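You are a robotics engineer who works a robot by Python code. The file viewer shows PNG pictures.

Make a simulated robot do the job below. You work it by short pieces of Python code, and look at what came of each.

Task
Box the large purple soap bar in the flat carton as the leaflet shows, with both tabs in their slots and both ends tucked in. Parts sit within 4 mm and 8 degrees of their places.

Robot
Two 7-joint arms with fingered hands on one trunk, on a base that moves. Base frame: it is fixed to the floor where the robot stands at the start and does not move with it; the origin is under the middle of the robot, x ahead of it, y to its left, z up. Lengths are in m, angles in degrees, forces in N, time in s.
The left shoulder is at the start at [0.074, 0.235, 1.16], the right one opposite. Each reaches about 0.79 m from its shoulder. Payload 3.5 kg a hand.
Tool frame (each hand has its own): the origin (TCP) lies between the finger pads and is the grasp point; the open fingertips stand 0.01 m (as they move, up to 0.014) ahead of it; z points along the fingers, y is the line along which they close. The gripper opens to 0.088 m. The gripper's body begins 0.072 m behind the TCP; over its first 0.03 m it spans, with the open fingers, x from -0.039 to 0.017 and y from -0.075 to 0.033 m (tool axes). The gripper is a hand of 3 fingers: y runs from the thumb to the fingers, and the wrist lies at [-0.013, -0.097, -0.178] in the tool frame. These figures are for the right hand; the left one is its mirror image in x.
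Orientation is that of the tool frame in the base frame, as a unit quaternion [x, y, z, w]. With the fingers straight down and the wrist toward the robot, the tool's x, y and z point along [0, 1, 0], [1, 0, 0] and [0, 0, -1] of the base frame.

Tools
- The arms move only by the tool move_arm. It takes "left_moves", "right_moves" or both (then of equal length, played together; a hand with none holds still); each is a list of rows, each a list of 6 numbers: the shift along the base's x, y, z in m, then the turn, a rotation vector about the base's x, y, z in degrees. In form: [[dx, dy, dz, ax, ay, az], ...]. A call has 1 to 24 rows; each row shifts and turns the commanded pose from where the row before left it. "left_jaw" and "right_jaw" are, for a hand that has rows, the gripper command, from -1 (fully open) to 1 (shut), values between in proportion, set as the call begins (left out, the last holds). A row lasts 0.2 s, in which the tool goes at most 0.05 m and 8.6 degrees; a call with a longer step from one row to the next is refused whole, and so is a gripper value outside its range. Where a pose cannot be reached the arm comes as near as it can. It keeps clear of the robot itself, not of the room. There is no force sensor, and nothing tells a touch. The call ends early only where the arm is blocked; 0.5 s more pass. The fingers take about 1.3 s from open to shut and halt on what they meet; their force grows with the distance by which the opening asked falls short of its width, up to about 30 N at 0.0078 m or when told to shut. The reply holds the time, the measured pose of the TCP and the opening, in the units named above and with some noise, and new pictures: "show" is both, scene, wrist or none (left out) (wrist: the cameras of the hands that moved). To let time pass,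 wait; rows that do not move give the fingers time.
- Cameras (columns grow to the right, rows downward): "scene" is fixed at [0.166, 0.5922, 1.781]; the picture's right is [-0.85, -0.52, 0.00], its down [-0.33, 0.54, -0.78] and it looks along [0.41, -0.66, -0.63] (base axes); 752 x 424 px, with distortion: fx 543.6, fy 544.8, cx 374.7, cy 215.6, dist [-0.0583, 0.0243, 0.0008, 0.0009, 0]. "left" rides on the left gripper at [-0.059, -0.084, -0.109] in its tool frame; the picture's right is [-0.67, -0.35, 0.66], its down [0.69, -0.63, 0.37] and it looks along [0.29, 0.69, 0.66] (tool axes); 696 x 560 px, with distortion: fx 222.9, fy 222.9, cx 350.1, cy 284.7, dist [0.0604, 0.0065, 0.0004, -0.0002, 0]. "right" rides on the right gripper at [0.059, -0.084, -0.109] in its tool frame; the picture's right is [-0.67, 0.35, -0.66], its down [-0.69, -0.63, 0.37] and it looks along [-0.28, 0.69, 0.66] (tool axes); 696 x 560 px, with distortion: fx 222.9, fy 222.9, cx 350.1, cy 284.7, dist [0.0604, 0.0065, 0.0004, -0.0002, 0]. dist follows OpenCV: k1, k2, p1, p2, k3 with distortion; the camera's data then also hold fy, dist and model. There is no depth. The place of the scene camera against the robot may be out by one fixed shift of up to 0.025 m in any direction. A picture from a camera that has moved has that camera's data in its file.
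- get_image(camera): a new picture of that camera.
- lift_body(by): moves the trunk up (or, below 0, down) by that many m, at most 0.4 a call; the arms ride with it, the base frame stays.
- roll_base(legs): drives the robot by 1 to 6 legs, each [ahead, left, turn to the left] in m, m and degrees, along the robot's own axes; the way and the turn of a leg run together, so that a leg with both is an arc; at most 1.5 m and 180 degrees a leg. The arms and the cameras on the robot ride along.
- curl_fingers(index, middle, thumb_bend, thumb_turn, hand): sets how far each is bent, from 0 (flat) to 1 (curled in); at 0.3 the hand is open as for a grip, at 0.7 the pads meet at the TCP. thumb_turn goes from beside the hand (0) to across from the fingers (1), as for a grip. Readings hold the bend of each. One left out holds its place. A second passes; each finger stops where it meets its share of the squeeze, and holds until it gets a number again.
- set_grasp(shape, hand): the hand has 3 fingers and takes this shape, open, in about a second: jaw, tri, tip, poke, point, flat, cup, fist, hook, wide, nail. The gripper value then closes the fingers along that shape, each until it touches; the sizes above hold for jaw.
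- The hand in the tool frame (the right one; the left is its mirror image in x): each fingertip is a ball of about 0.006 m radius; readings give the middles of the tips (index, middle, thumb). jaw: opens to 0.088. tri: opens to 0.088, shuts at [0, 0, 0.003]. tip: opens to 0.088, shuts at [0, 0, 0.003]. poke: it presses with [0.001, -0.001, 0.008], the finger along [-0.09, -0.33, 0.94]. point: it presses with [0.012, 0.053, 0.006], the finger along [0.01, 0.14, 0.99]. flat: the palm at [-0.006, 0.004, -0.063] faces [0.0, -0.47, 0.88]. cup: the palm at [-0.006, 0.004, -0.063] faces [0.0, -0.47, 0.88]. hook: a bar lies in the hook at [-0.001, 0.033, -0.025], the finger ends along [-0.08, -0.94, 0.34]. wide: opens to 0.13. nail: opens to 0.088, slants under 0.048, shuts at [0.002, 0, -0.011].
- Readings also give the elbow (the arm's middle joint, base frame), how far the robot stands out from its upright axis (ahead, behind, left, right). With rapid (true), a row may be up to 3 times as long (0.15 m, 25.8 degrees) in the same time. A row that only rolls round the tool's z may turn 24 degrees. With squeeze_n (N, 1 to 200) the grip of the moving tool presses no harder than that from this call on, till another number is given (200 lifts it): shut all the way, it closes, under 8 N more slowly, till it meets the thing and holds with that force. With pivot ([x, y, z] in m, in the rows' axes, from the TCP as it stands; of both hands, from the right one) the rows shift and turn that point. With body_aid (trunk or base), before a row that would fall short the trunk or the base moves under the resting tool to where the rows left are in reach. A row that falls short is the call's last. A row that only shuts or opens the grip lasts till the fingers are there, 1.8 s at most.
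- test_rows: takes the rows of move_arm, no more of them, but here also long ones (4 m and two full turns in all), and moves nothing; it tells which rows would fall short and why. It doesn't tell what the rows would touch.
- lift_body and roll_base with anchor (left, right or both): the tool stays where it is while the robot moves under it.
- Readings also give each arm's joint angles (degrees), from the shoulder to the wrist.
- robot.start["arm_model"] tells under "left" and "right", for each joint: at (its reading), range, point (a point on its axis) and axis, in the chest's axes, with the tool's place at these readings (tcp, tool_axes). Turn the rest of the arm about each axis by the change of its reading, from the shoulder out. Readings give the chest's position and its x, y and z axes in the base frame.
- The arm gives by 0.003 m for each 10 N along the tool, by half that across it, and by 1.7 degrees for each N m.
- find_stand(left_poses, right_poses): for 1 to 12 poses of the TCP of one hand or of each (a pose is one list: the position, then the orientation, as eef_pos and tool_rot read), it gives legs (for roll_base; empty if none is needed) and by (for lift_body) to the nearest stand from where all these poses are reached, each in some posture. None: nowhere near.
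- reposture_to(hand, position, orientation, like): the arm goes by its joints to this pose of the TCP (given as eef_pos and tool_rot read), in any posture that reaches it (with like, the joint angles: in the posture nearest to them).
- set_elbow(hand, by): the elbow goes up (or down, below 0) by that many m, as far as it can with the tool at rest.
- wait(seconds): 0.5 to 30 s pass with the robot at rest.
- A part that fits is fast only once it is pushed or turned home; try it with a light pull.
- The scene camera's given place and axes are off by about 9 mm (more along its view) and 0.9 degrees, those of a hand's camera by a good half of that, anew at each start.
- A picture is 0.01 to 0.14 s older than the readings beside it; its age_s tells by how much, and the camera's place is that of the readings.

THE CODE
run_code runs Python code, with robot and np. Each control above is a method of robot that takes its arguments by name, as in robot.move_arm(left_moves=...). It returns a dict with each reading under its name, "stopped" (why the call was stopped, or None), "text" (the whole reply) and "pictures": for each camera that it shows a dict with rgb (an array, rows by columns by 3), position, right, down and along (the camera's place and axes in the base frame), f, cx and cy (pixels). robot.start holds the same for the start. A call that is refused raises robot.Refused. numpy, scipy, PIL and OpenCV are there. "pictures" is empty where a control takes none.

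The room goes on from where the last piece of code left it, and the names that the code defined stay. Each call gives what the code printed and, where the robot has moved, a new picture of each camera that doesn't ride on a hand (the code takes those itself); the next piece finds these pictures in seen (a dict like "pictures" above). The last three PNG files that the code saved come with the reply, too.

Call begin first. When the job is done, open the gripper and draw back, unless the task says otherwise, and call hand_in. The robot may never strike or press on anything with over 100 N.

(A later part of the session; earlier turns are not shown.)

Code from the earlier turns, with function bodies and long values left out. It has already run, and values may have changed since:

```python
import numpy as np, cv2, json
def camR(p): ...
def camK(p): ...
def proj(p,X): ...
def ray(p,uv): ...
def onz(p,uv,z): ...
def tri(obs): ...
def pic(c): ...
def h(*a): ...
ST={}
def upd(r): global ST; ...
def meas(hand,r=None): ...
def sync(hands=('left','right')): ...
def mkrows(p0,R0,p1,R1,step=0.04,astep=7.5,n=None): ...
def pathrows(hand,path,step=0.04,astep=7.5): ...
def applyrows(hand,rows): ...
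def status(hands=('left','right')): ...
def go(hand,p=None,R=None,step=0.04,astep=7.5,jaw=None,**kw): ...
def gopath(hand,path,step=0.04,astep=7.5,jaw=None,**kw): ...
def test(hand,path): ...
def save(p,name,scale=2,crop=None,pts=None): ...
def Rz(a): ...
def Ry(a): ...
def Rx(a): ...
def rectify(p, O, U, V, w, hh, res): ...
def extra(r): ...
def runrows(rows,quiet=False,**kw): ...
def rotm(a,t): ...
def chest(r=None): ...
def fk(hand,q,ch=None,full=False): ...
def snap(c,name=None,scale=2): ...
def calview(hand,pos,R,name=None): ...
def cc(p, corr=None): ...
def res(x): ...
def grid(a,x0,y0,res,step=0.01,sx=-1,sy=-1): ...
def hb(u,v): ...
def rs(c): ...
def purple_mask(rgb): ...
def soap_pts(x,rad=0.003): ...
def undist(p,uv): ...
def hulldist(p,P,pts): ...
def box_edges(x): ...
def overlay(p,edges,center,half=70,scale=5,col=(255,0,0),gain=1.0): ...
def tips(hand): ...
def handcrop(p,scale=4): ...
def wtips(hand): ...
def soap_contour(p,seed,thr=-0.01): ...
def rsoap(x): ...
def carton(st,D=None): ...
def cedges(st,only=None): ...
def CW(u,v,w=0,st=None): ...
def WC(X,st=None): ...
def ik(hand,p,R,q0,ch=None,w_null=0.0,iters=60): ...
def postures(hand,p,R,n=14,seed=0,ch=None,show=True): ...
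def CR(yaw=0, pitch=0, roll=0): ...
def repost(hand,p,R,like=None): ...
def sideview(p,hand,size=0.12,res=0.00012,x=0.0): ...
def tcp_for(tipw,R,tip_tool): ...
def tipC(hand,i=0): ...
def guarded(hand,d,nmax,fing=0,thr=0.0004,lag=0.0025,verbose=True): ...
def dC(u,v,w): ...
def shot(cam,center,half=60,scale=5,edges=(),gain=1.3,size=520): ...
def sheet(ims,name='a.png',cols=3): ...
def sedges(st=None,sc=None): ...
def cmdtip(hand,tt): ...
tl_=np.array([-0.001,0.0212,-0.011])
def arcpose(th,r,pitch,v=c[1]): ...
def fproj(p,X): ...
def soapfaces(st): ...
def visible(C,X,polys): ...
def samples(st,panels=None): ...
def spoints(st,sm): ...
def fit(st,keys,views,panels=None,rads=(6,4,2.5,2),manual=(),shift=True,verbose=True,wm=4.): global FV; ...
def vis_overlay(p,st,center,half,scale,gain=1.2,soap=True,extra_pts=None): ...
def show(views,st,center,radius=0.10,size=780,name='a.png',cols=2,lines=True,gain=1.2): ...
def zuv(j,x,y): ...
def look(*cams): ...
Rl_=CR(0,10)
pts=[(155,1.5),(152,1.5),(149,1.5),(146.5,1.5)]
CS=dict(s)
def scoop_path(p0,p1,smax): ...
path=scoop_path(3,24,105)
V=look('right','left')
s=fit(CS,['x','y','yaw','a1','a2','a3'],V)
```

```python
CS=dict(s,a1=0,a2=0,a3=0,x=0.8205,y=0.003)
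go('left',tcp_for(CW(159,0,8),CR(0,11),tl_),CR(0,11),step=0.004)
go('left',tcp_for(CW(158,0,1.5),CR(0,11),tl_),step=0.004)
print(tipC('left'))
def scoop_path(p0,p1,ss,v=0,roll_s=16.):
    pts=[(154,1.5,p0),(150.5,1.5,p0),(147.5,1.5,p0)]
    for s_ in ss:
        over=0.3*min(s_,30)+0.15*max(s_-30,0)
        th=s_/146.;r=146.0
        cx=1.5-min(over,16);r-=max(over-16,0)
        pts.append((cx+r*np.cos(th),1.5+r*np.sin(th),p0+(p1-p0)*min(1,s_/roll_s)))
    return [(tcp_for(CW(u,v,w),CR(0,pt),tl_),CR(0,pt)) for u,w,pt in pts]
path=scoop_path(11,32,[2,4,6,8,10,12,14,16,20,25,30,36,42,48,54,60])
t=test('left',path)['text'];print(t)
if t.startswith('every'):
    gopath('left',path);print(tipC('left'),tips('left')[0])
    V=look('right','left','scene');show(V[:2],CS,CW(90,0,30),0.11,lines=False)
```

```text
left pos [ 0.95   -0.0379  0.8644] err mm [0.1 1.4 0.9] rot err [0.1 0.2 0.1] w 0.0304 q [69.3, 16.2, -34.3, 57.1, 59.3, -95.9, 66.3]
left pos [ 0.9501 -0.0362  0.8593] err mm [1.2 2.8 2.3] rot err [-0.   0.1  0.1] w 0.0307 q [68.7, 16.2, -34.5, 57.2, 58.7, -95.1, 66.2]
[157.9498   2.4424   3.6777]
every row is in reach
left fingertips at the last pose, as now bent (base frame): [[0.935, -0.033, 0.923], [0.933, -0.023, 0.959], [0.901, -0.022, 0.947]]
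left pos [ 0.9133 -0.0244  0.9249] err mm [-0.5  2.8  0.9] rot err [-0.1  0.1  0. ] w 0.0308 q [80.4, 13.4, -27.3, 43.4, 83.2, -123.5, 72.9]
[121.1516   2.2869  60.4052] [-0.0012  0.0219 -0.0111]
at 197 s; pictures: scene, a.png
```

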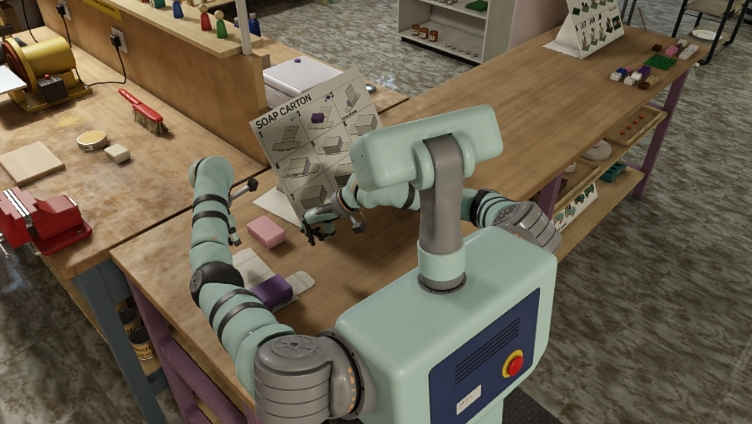

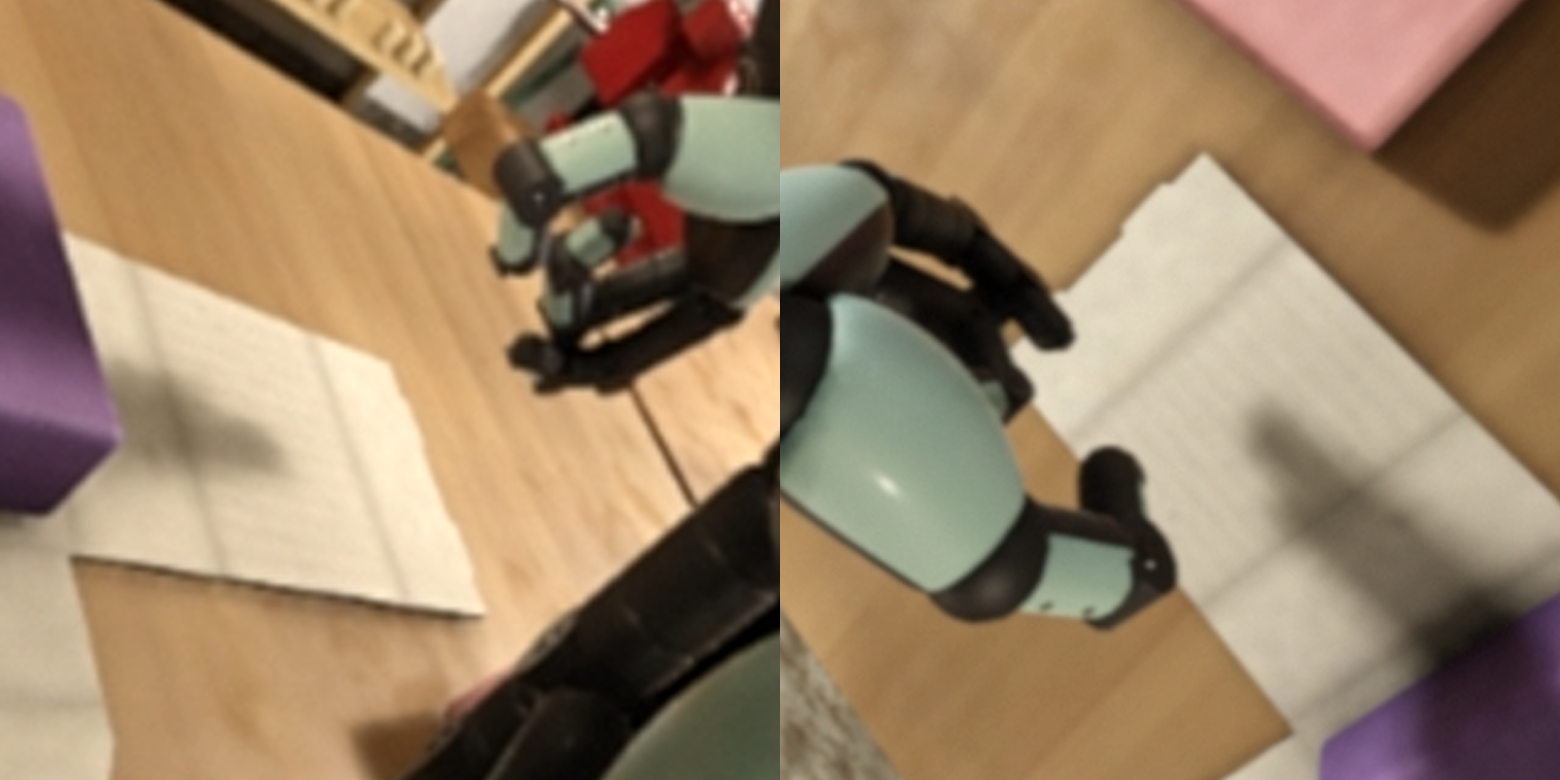

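```python
c=CW(-6,0,0);s=fit(dict(CS,x=c[0],y=c[1]),['x','y','yaw','a1','a2','a3'],V,rads=(10,6,4,2.5,2))
print(WC([s['x'],s['y'],s['z']]),np.round(WC(carton(s)['front'][6],s),1))
show(FV,s,CW(30,0,0),0.13)
```

```text
{'x': 0.8161, 'y': 0.0043, 'yaw': -18.2, 'a1': 0.9, 'a2': 0.3, 'a3': 1.0} n [216, 192, 141] med 0.22 off [[-0.5, -0.7, 2.0], [2.2, 0.4, -1.8], [0.1, 0.1, 0.1]]
[-4.6111 -0.1378  0.    ] [145.6 -14.5   3.6]
at 197 s; pictures: a.png
```

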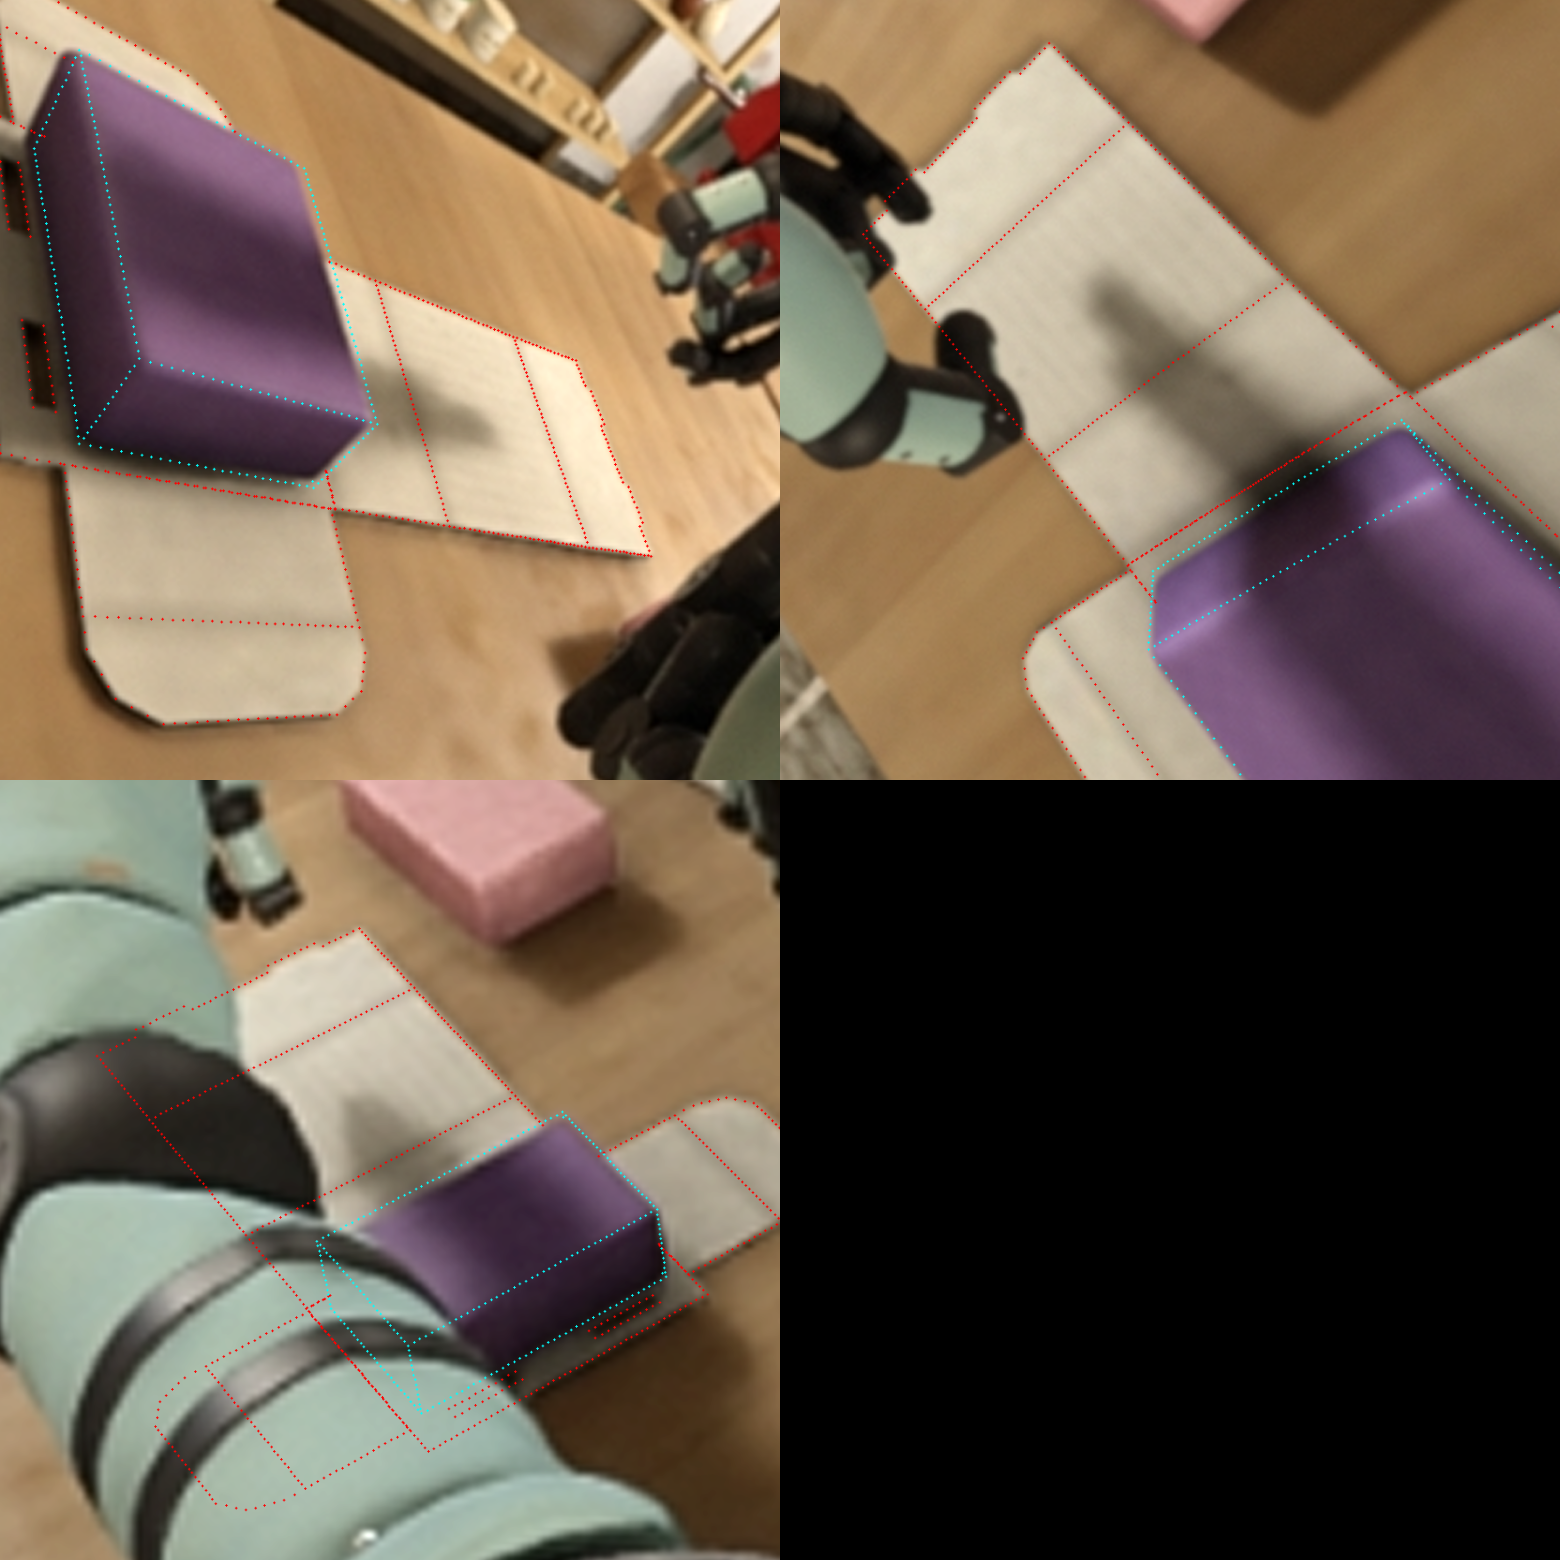

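```python
CS=dict(s)
R14=CR(0,14)
gopath('left',[(tcp_for(CW(150,0,50),R14,tl_),R14),(tcp_for(CW(161,0,30),R14,tl_),R14),(tcp_for(CW(161,0,10),R14,tl_),R14)],step=0.02)
go('left',tcp_for(CW(160,0,1.8),R14,tl_),step=0.004)
print(np.round(WC(wtips('left')),1))
V=look('right','left');s=fit(CS,['x','y','yaw','a1','a2','a3'],V);print(np.round(WC(carton(s)['front'][6],s),1))
pts=[(156,1.8),(152.5,1.8),(149.5,1.8),(147.5,1.8)]
for s_ in [3,6,10,15,20,25,30]:
    over=0.3*s_;th=s_/146.;pts.append((1.5-over+146*np.cos(th),1.8+146*np.sin(th)))
gopath('left',[(tcp_for(CW(u,0,w),R14,tl_),R14) for u,w in pts]);print(tipC('left'))
V=look('right','left','scene');show(V[:2],CS,CW(120,0,15),0.08,lines=False)
```

```text
left pos [ 0.9467 -0.0355  0.8668] err mm [-0.6  2.3  0. ] rot err [-0.   0.1  0. ] w 0.0308 q [70.6, 15.9, -34.1, 54.9, 62.4, -98.3, 66.6]
left pos [ 0.9452 -0.0359  0.8609] err mm [-1.1  1.6  2.3] rot err [-0.1 -0.2  0.2] w 0.031 q [69.9, 15.8, -34.4, 55.0, 61.7, -97.5, 66.5]
[[158.5   0.3   4.3]
 [141.2  10.2  37.6]
 [116.8   1.2  15.1]]
{'x': 0.8163, 'y': 0.0044, 'yaw': -18.3, 'a1': 1.4, 'a2': 0.2, 'a3': -1.0} n [214, 92] med 0.22 off [[-0.2, -0.5, 2.0], [2.9, 0.5, -1.3]]
[145.7 -14.5   3.2]
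left pos [ 0.9221 -0.0278  0.8889] err mm [-0.9  2.   0.6] rot err [0.  0.1 0.2] w 0.0306 q [67.9, 18.8, -34.0, 67.1, 67.5, -108.3, 75.3]
[134.183    1.4032  30.8329]
at 203 s; pictures: scene, a.png
```

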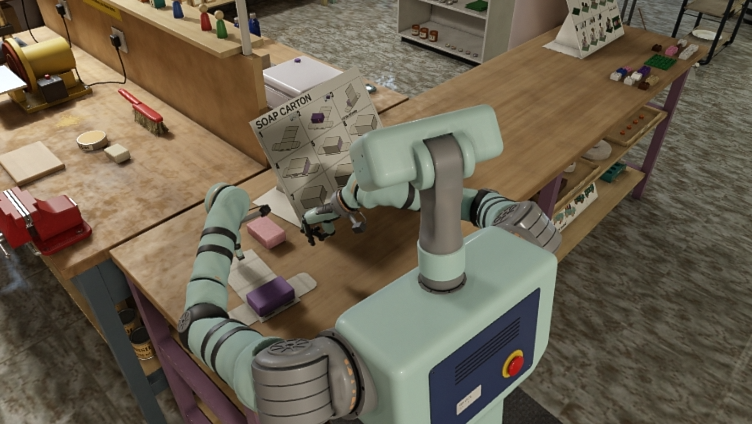

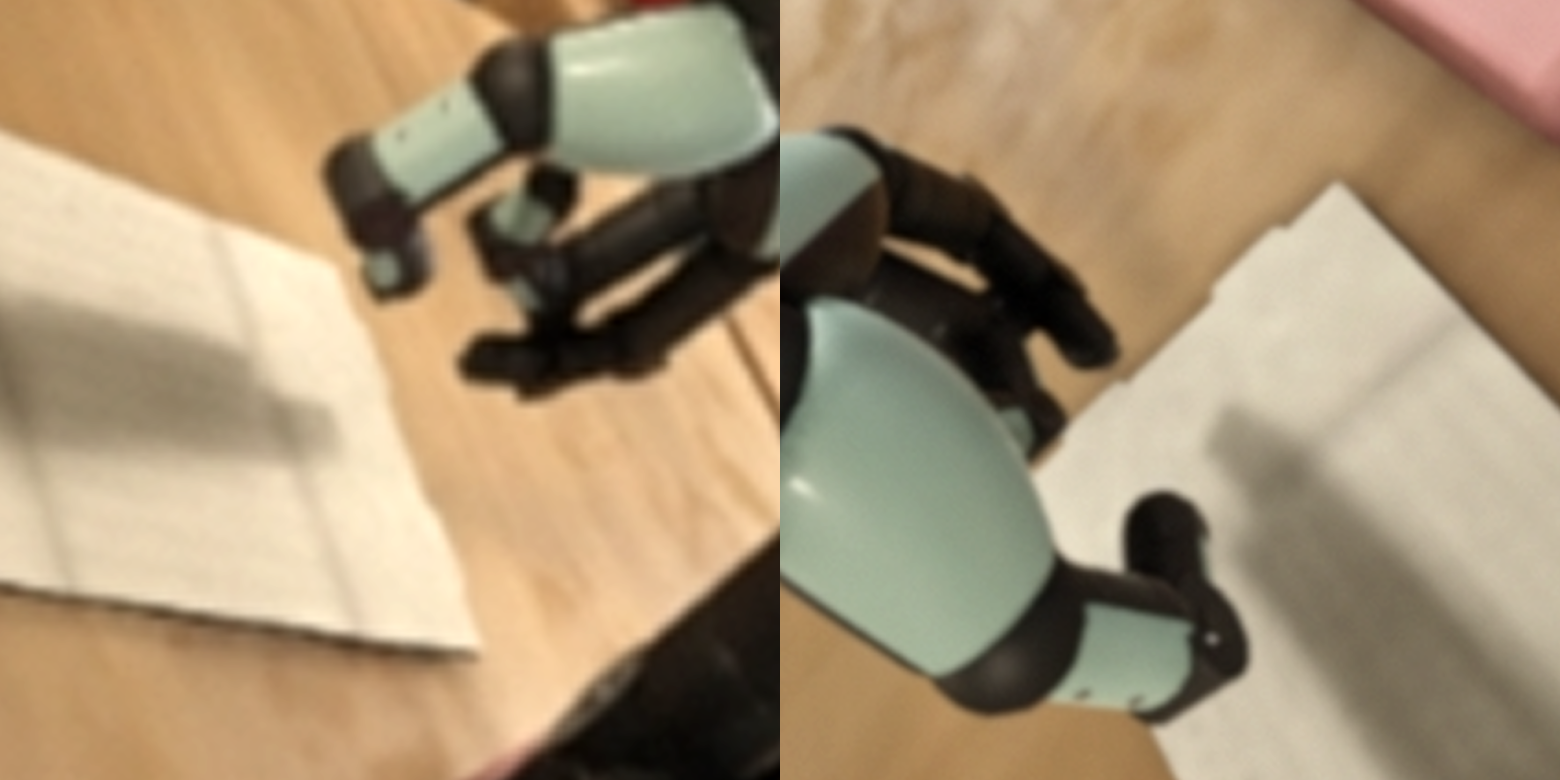

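```python
c=CW(-6,0,0);s=fit(dict(CS,x=c[0],y=c[1]),['x','y','yaw','a1','a2','a3'],V,rads=(10,6,4,2.5,2))
print(WC([s['x'],s['y'],s['z']]),np.round(WC(carton(s)['front'][6],s),1));CS=dict(s)
Rp=CR(50,-27);tr=tips('right')[0].copy();print(tr)
postures('right',tcp_for(CW(-69,0,6),Rp,tr),Rp)
print(test('right',[(tcp_for(CW(-85,-40,70),Rp,tr),Rp),(tcp_for(CW(-69,0,6),Rp,tr),Rp)])['text'])
go('right',tcp_for(CW(-85,-40,70),Rp,tr),Rp);print(ST['right_elbow'])
go('right',tcp_for(CW(-72,0,45),Rp,tr),Rp,step=0.02);print(ST['right_elbow'])
V=look('right','left','scene');CS=fit(CS,['x','y','yaw','a1','a2','a3'],V);show(FV,CS,CW(-40,0,10),0.09)
```

```text
{'x': 0.8084, 'y': 0.0064, 'yaw': -18.2, 'a1': 1.1, 'a2': 0.5, 'a3': 0.1} n [219, 113, 202] med 0.23 off [[-0.5, -0.8, 2.0], [2.7, 0.2, -0.3], [0.1, 0.2, 0.1]]
[-7.9472 -0.4191  0.    ] [145.7 -14.5   3.6]
[0.0026 0.001  0.0032]
    [ 36.  25. -48. 117.  33. -59.  39.] margin 27 elbow [ 0.42 -0.28  0.9 ]
    [ 77.  41. -92. 118.  10. -52. 102.] margin 26 elbow [ 0.53 -0.33  1.08]
    [ 21.   6. -32. 116.  39. -69.  13.] margin 28 elbow [ 0.37 -0.18  0.86]
every row is in reach
right fingertips at the last pose, as now bent (base frame): [[0.743, 0.027, 0.868], [0.729, 0.007, 0.904], [0.725, 0.02, 0.9]]
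right pos [ 0.7148 -0.0074  0.9343] err mm [ 0.3  1.1 -0.4] rot err [ 0.1 -0.  -0. ] w 0.0 q [38.4, 31.9, -42.7, 130.3, 43.8, -70.9, 46.2]
[0.4228, -0.3154, 0.9323]
right pos [0.7389 0.0256 0.9092] err mm [-0.5  0.1 -0.5] rot err [ 0.1 -0.  -0. ] w 0.0 q [39.5, 24.9, -46.5, 122.0, 37.6, -67.7, 44.4]
[0.4352, -0.2824, 0.9159]
{'x': 0.8084, 'y': 0.0055, 'yaw': -17.9, 'a1': 2.1, 'a2': -1.0, 'a3': -2.1} n [159, 112, 168] med 0.24 off [[-0.3, 1.4, -1.0], [2.0, -0.1, -0.0], [0.0, -0.2, 0.2]]
at 206 s; pictures: scene, a.png
```

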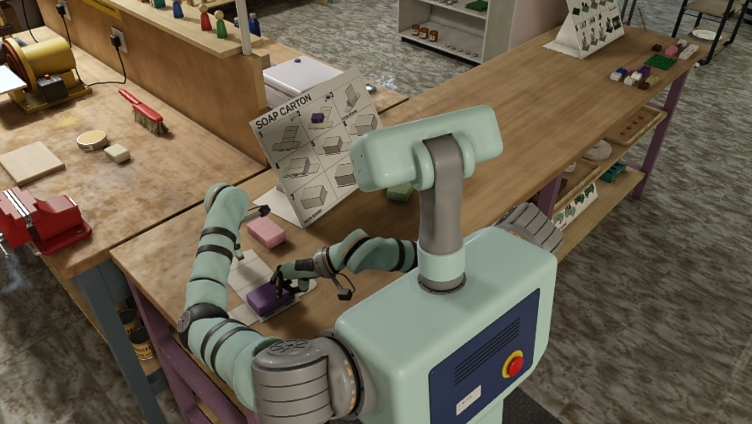

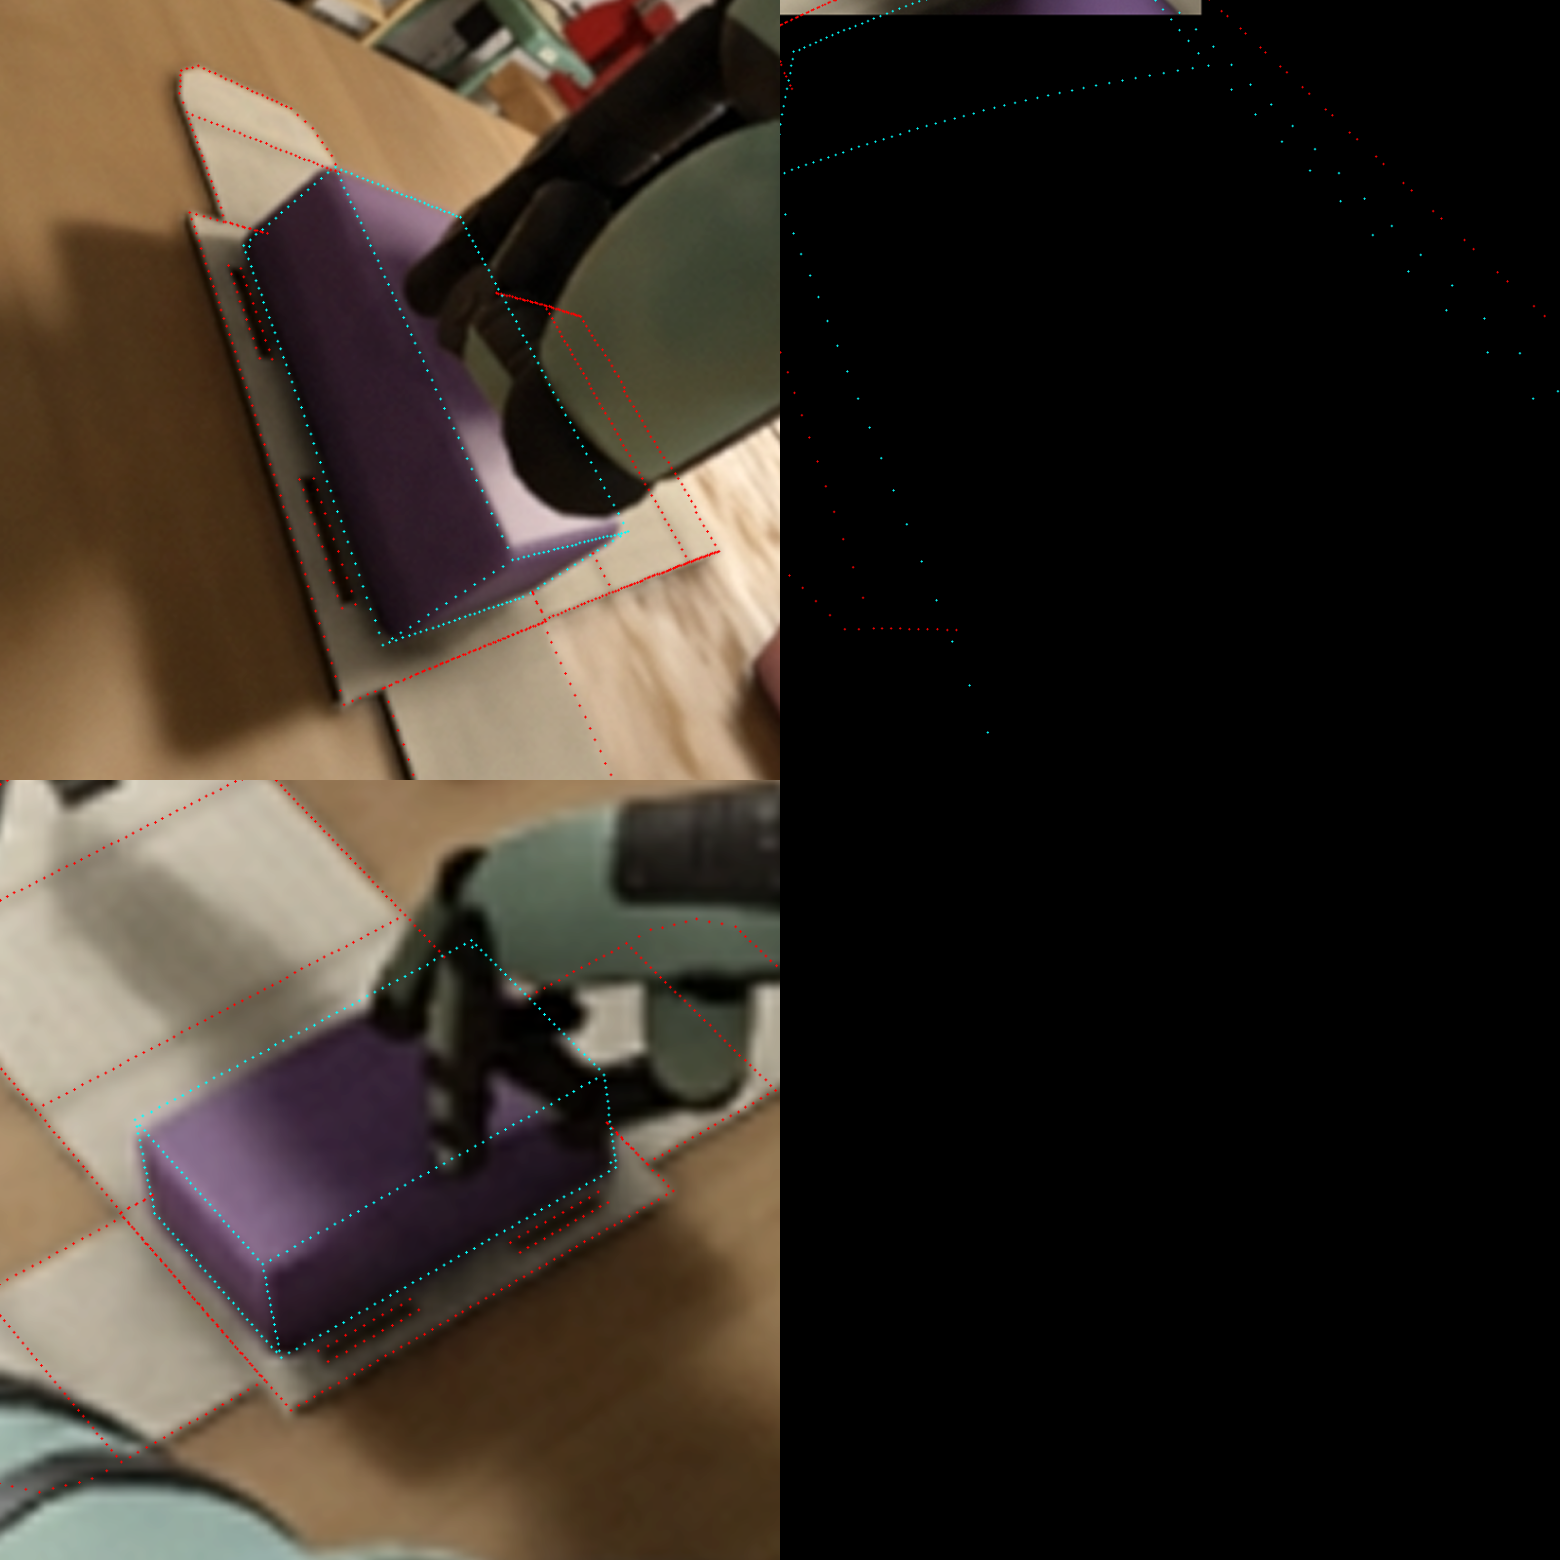

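```python
r=upd(robot.set_elbow(hand='right',by=0.08));print(extra(r),r['right_elbow']);status(['right'])
CS.update(a1=1.1,a2=0.5,a3=0.1,yaw=-18.1,y=0.006)
gopath('left',[(tcp_for(CW(161,0,35),R14,tl_),R14),(tcp_for(CW(161,0,10),R14,tl_),R14)],step=0.02)
go('right',tcp_for(CW(-70,0,14),Rp,tr),step=0.008)
go('right',tcp_for(CW(-70,0,3.5),Rp,tr),step=0.002);print(tipC('right'),ST['right_elbow'])
go('left',tcp_for(CW(159,0,1.8),R14,tl_),step=0.004);print(tipC('left'),tipC('right'))
V=look('right','left','scene');s=fit(CS,['x','y','yaw','a1','a2','a3'],V);show([FV[0],FV[2]],s,CW(-60,0,10),0.06)
print(np.round(WC(carton(s)['front'][6]),1))
```

```text
{} [0.4779, -0.3294, 0.9895]
right pos [0.7389 0.026  0.9091] err mm [-0.5  0.5 -0.6] rot err [ 0.2  0.  -0.1] w 0.0 q [54.9, 36.3, -62.7, 122.5, 30.5, -60.5, 66.4]
left pos [ 0.9392 -0.0327  0.8663] err mm [-0.5  3.1 -0.5] rot err [-0.1  0.2  0.2] w 0.0306 q [69.5, 16.9, -35.0, 58.1, 63.6, -99.9, 68.9]
right pos [0.7421 0.0251 0.8782] err mm [ 0.9  0.8 -0.5] rot err [0.1 0.  0. ] w 0.0 q [51.3, 35.2, -64.1, 119.0, 25.2, -55.6, 64.1]
right pos [0.7408 0.0263 0.8708] err mm [-0.4  2.   2.6] rot err [ 0.  -0.2 -0.1] w 0.0 q [50.3, 35.0, -64.4, 118.0, 23.6, -54.0, 63.5]
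[-71.0144   1.7707   6.1072] [0.4631, -0.3238, 0.9684]
left pos [ 0.937  -0.0328  0.8602] err mm [-0.8  2.4  1.6] rot err [-0.2 -0.1  0.1] w 0.0307 q [68.9, 16.7, -35.4, 57.9, 62.8, -98.6, 68.4]
[156.9393   2.3001   4.4679] [-71.4518   0.6872   6.1263]
{'x': 0.8091, 'y': 0.0051, 'yaw': -17.9, 'a1': 3.4, 'a2': -2.1, 'a3': -4.4} n [148, 90, 141] med 0.24 off [[-0.3, 0.2, -0.4], [1.8, 0.2, 0.2], [0.0, -0.6, 0.4]]
[146.5 -14.6   1.9]
at 211 s; pictures: scene, a.png
```

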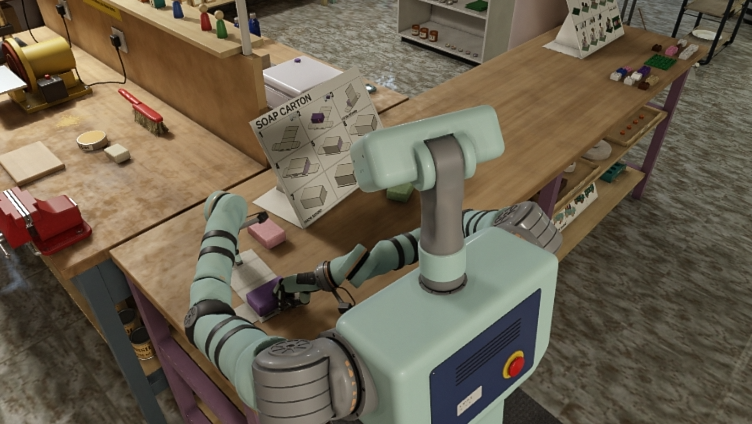

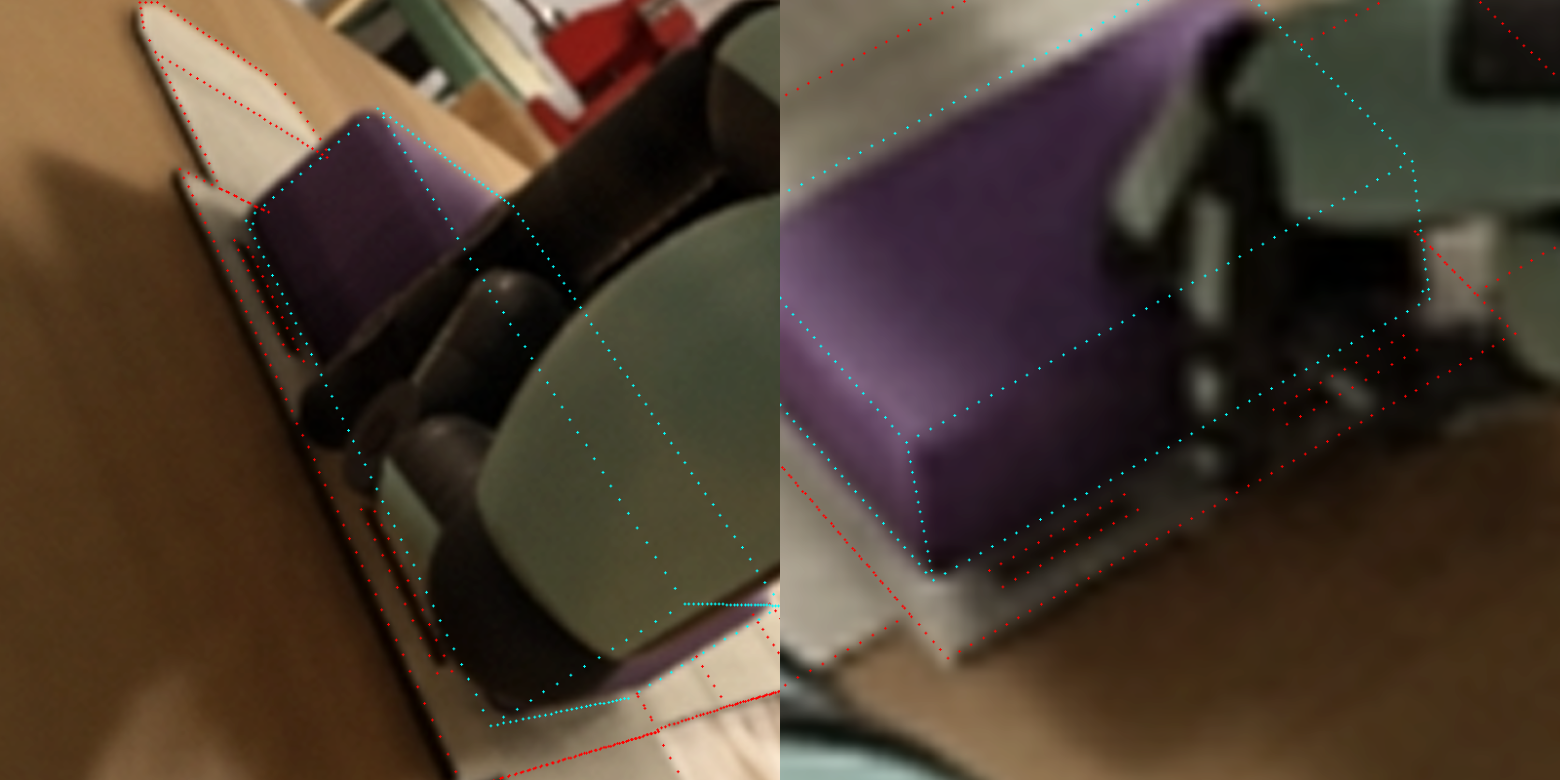

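```python
def liftpt(s_):
    r=146.3-0.08*s_-0.0004*s_*s_;th=s_/146.
    return (1.5+r*np.cos(th),1.8+r*np.sin(th))
pts=[(156,1.8),(153,1.8),(150.5,1.8),(149,1.8),(147.8,1.8)]+[liftpt(s_) for s_ in [3,6,10,15,20,25,30,35]]
gopath('left',[(tcp_for(CW(u,0,w),R14,tl_),R14) for u,w in pts]);print(tipC('left'),tipC('right'))
V=look('right','left','scene');show([V[1],V[2]],CS,CW(110,0,15),0.09,lines=False)
```

```text
left pos [ 0.9206 -0.0259  0.8938] err mm [0.5 3.5 1.3] rot err [-0.1 -0.   0.2] w 0.0307 q [67.7, 18.8, -33.1, 67.9, 67.7, -109.7, 75.8]
[139.6821   4.1762  36.1585] [-69.9084  -1.4784   6.3615]
at 214 s; pictures: scene, a.png
```

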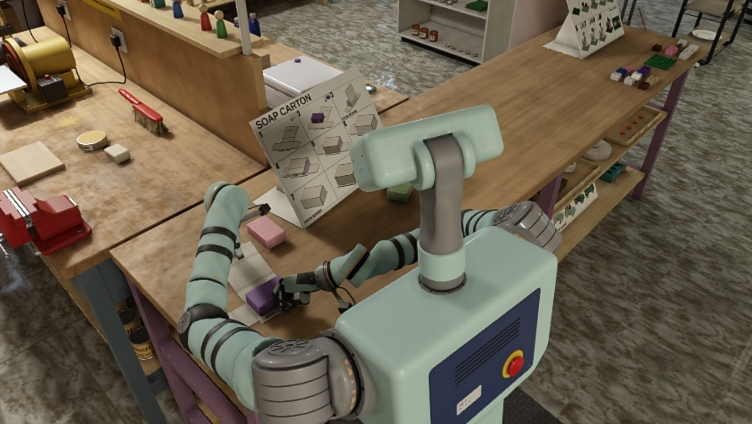

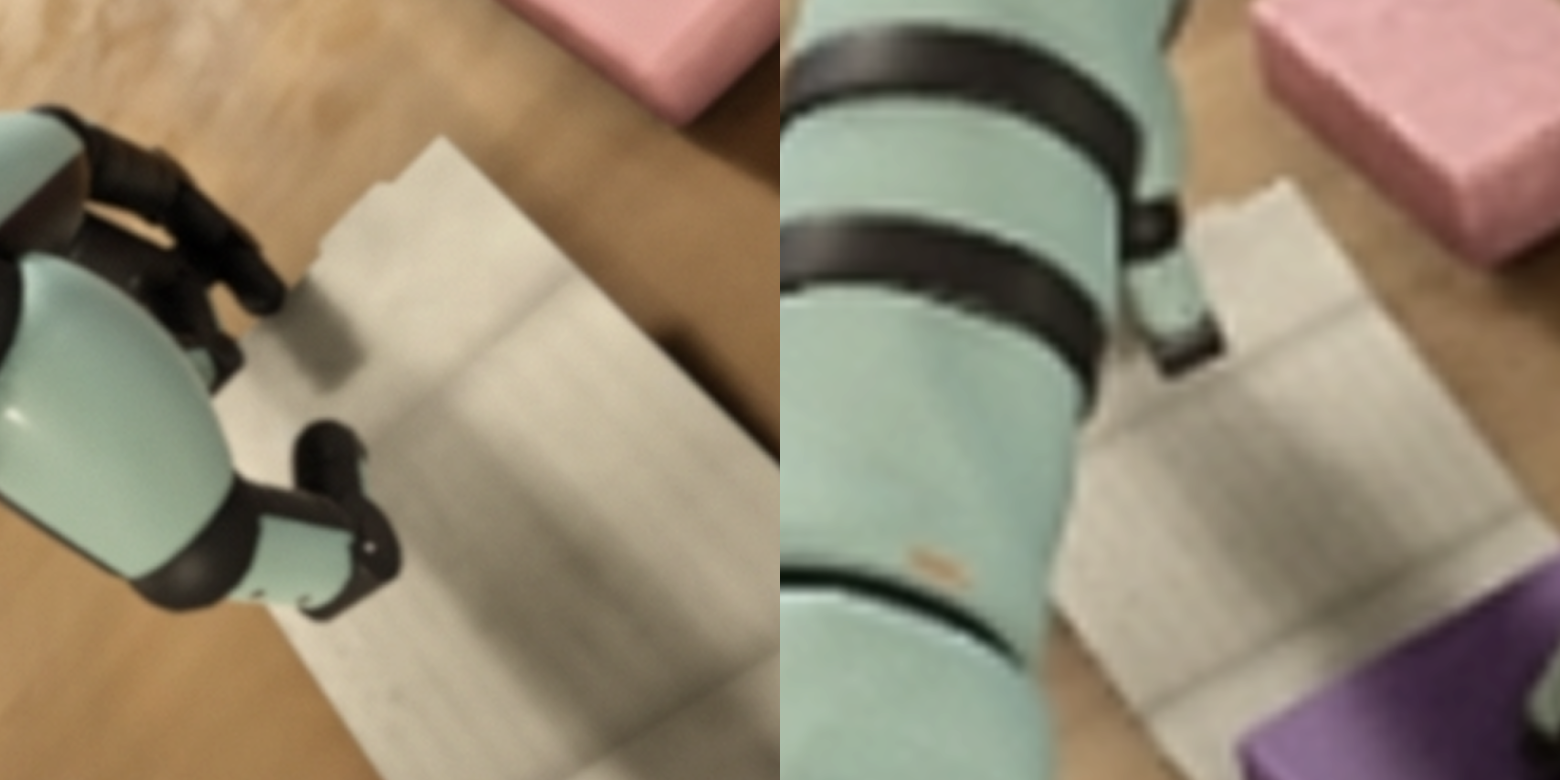

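```python
s=fit(dict(CS,a1=1,a2=17,a3=0),['x','y','yaw','a1','a2','a3'],V,rads=(8,6,4,2.5,2));print(WC([s['x'],s['y'],s['z']]),np.round(WC(carton(s)['front'][6]),1))
show(FV[1:],s,CW(70,0,15),0.12,name='b.png')
pts=[liftpt(s_) for s_ in range(40,81,5)]
gopath('left',[(tcp_for(CW(u,0,w),R14,tl_),R14) for u,w in pts]);print(tipC('left'),tipC('right'))
V=look('right','left','scene');show([V[1],V[2]],CS,CW(70,0,40),0.11,lines=False)
```

```text
{'x': 0.8064, 'y': 0.0071, 'yaw': -17.4, 'a1': 5.5, 'a2': 10.3, 'a3': 5.1} n [157, 99, 147] med 0.23 off [[-0.9, 2.4, -0.0], [2.8, -0.3, -2.5], [0.2, 0.1, 0.2]]
[-2.2033  0.4546  0.    ] [138.5 -12.4  35.3]
left pos [ 0.8998 -0.02    0.9315] err mm [0.3 2.7 1.4] rot err [-0.2 -0.1  0.2] w 0.0308 q [67.5, 20.4, -31.1, 77.1, 74.9, -121.6, 84.7]
[118.8937   3.0342  74.7237] [-67.9345  -0.1128   6.2556]
at 216 s; pictures: scene, b.png, a.png
```

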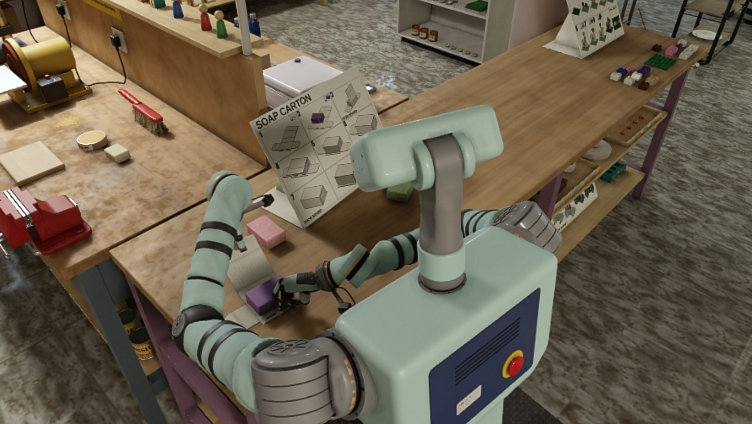

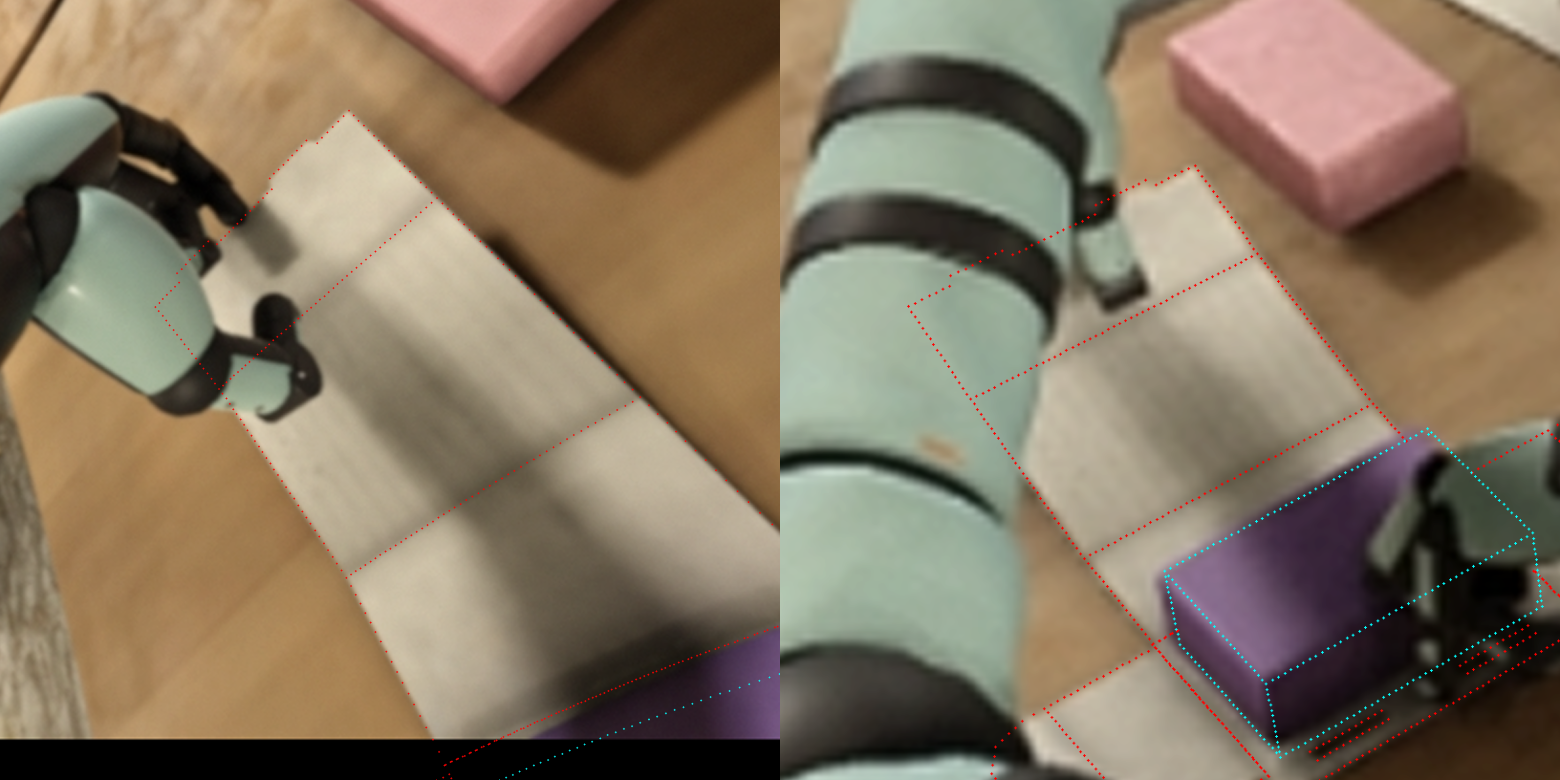

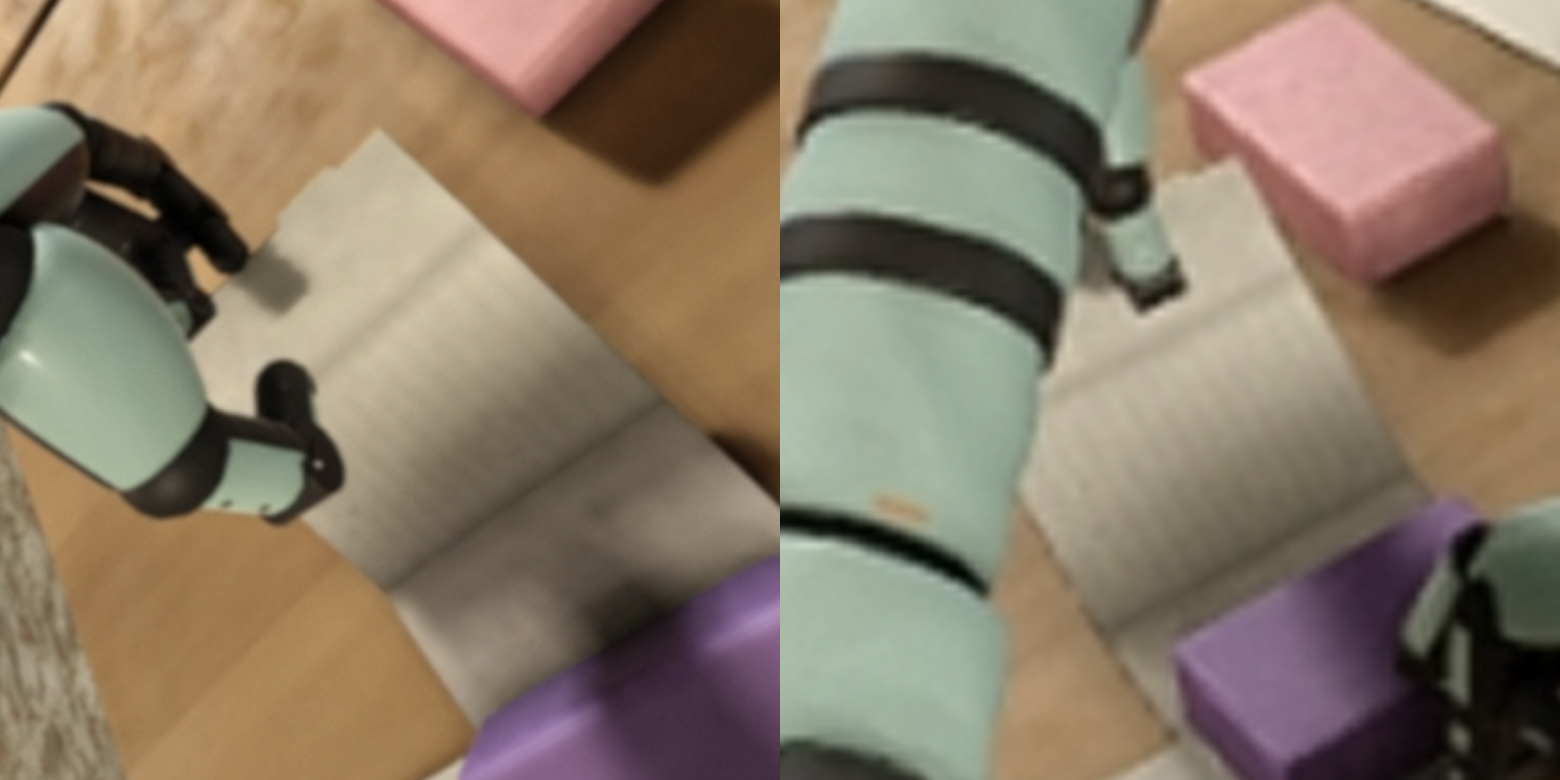

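```python
s=fit(dict(s,a1=5,a2=40,a3=0),['x','y','yaw','a1','a2','a3'],V,rads=(12,8,6,4,2.5,2));print(WC([s['x'],s['y'],s['z']]),np.round(WC(carton(s)['front'][6]),1))
show(FV[1:],s,CW(50,0,30),0.12,name='b.png')
def arcp(th,r): return (1.5+r*np.cos(np.radians(th)),1.8+r*np.sin(np.radians(th)))
pts=[arcp(t,137.3-(t-31.4)*0.12) for t in np.arange(34,71,3)]
gopath('left',[(tcp_for(CW(u,0,w),R14,tl_),R14) for u,w in pts]);print(tipC('left'),tipC('right'))
V=look('right','left','scene');show(V,CS,CW(30,0,60),0.12,lines=False)
```

```text
{'x': 0.8029, 'y': 0.0083, 'yaw': -17.5, 'a1': 9.6, 'a2': 29.6, 'a3': 0.1} n [141, 118, 158] med 0.23 off [[-1.7, 3.0, -0.0], [2.1, -0.6, -0.3], [0.0, 0.2, -0.0]]
[-5.9262  0.4491  0.    ] [115.9 -12.8  72.6]
left pos [0.8313 0.0029 0.9831] err mm [ 0.1  3.2 -0.1] rot err [-0.1 -0.   0.2] w 0.0308 q [68.9, 29.0, -35.7, 98.3, 99.6, -141.1, 112.3]
[ 45.1758   2.6071 125.6292] [-67.295    2.0384   6.3215]
at 219 s; pictures: scene, b.png, a.png
```

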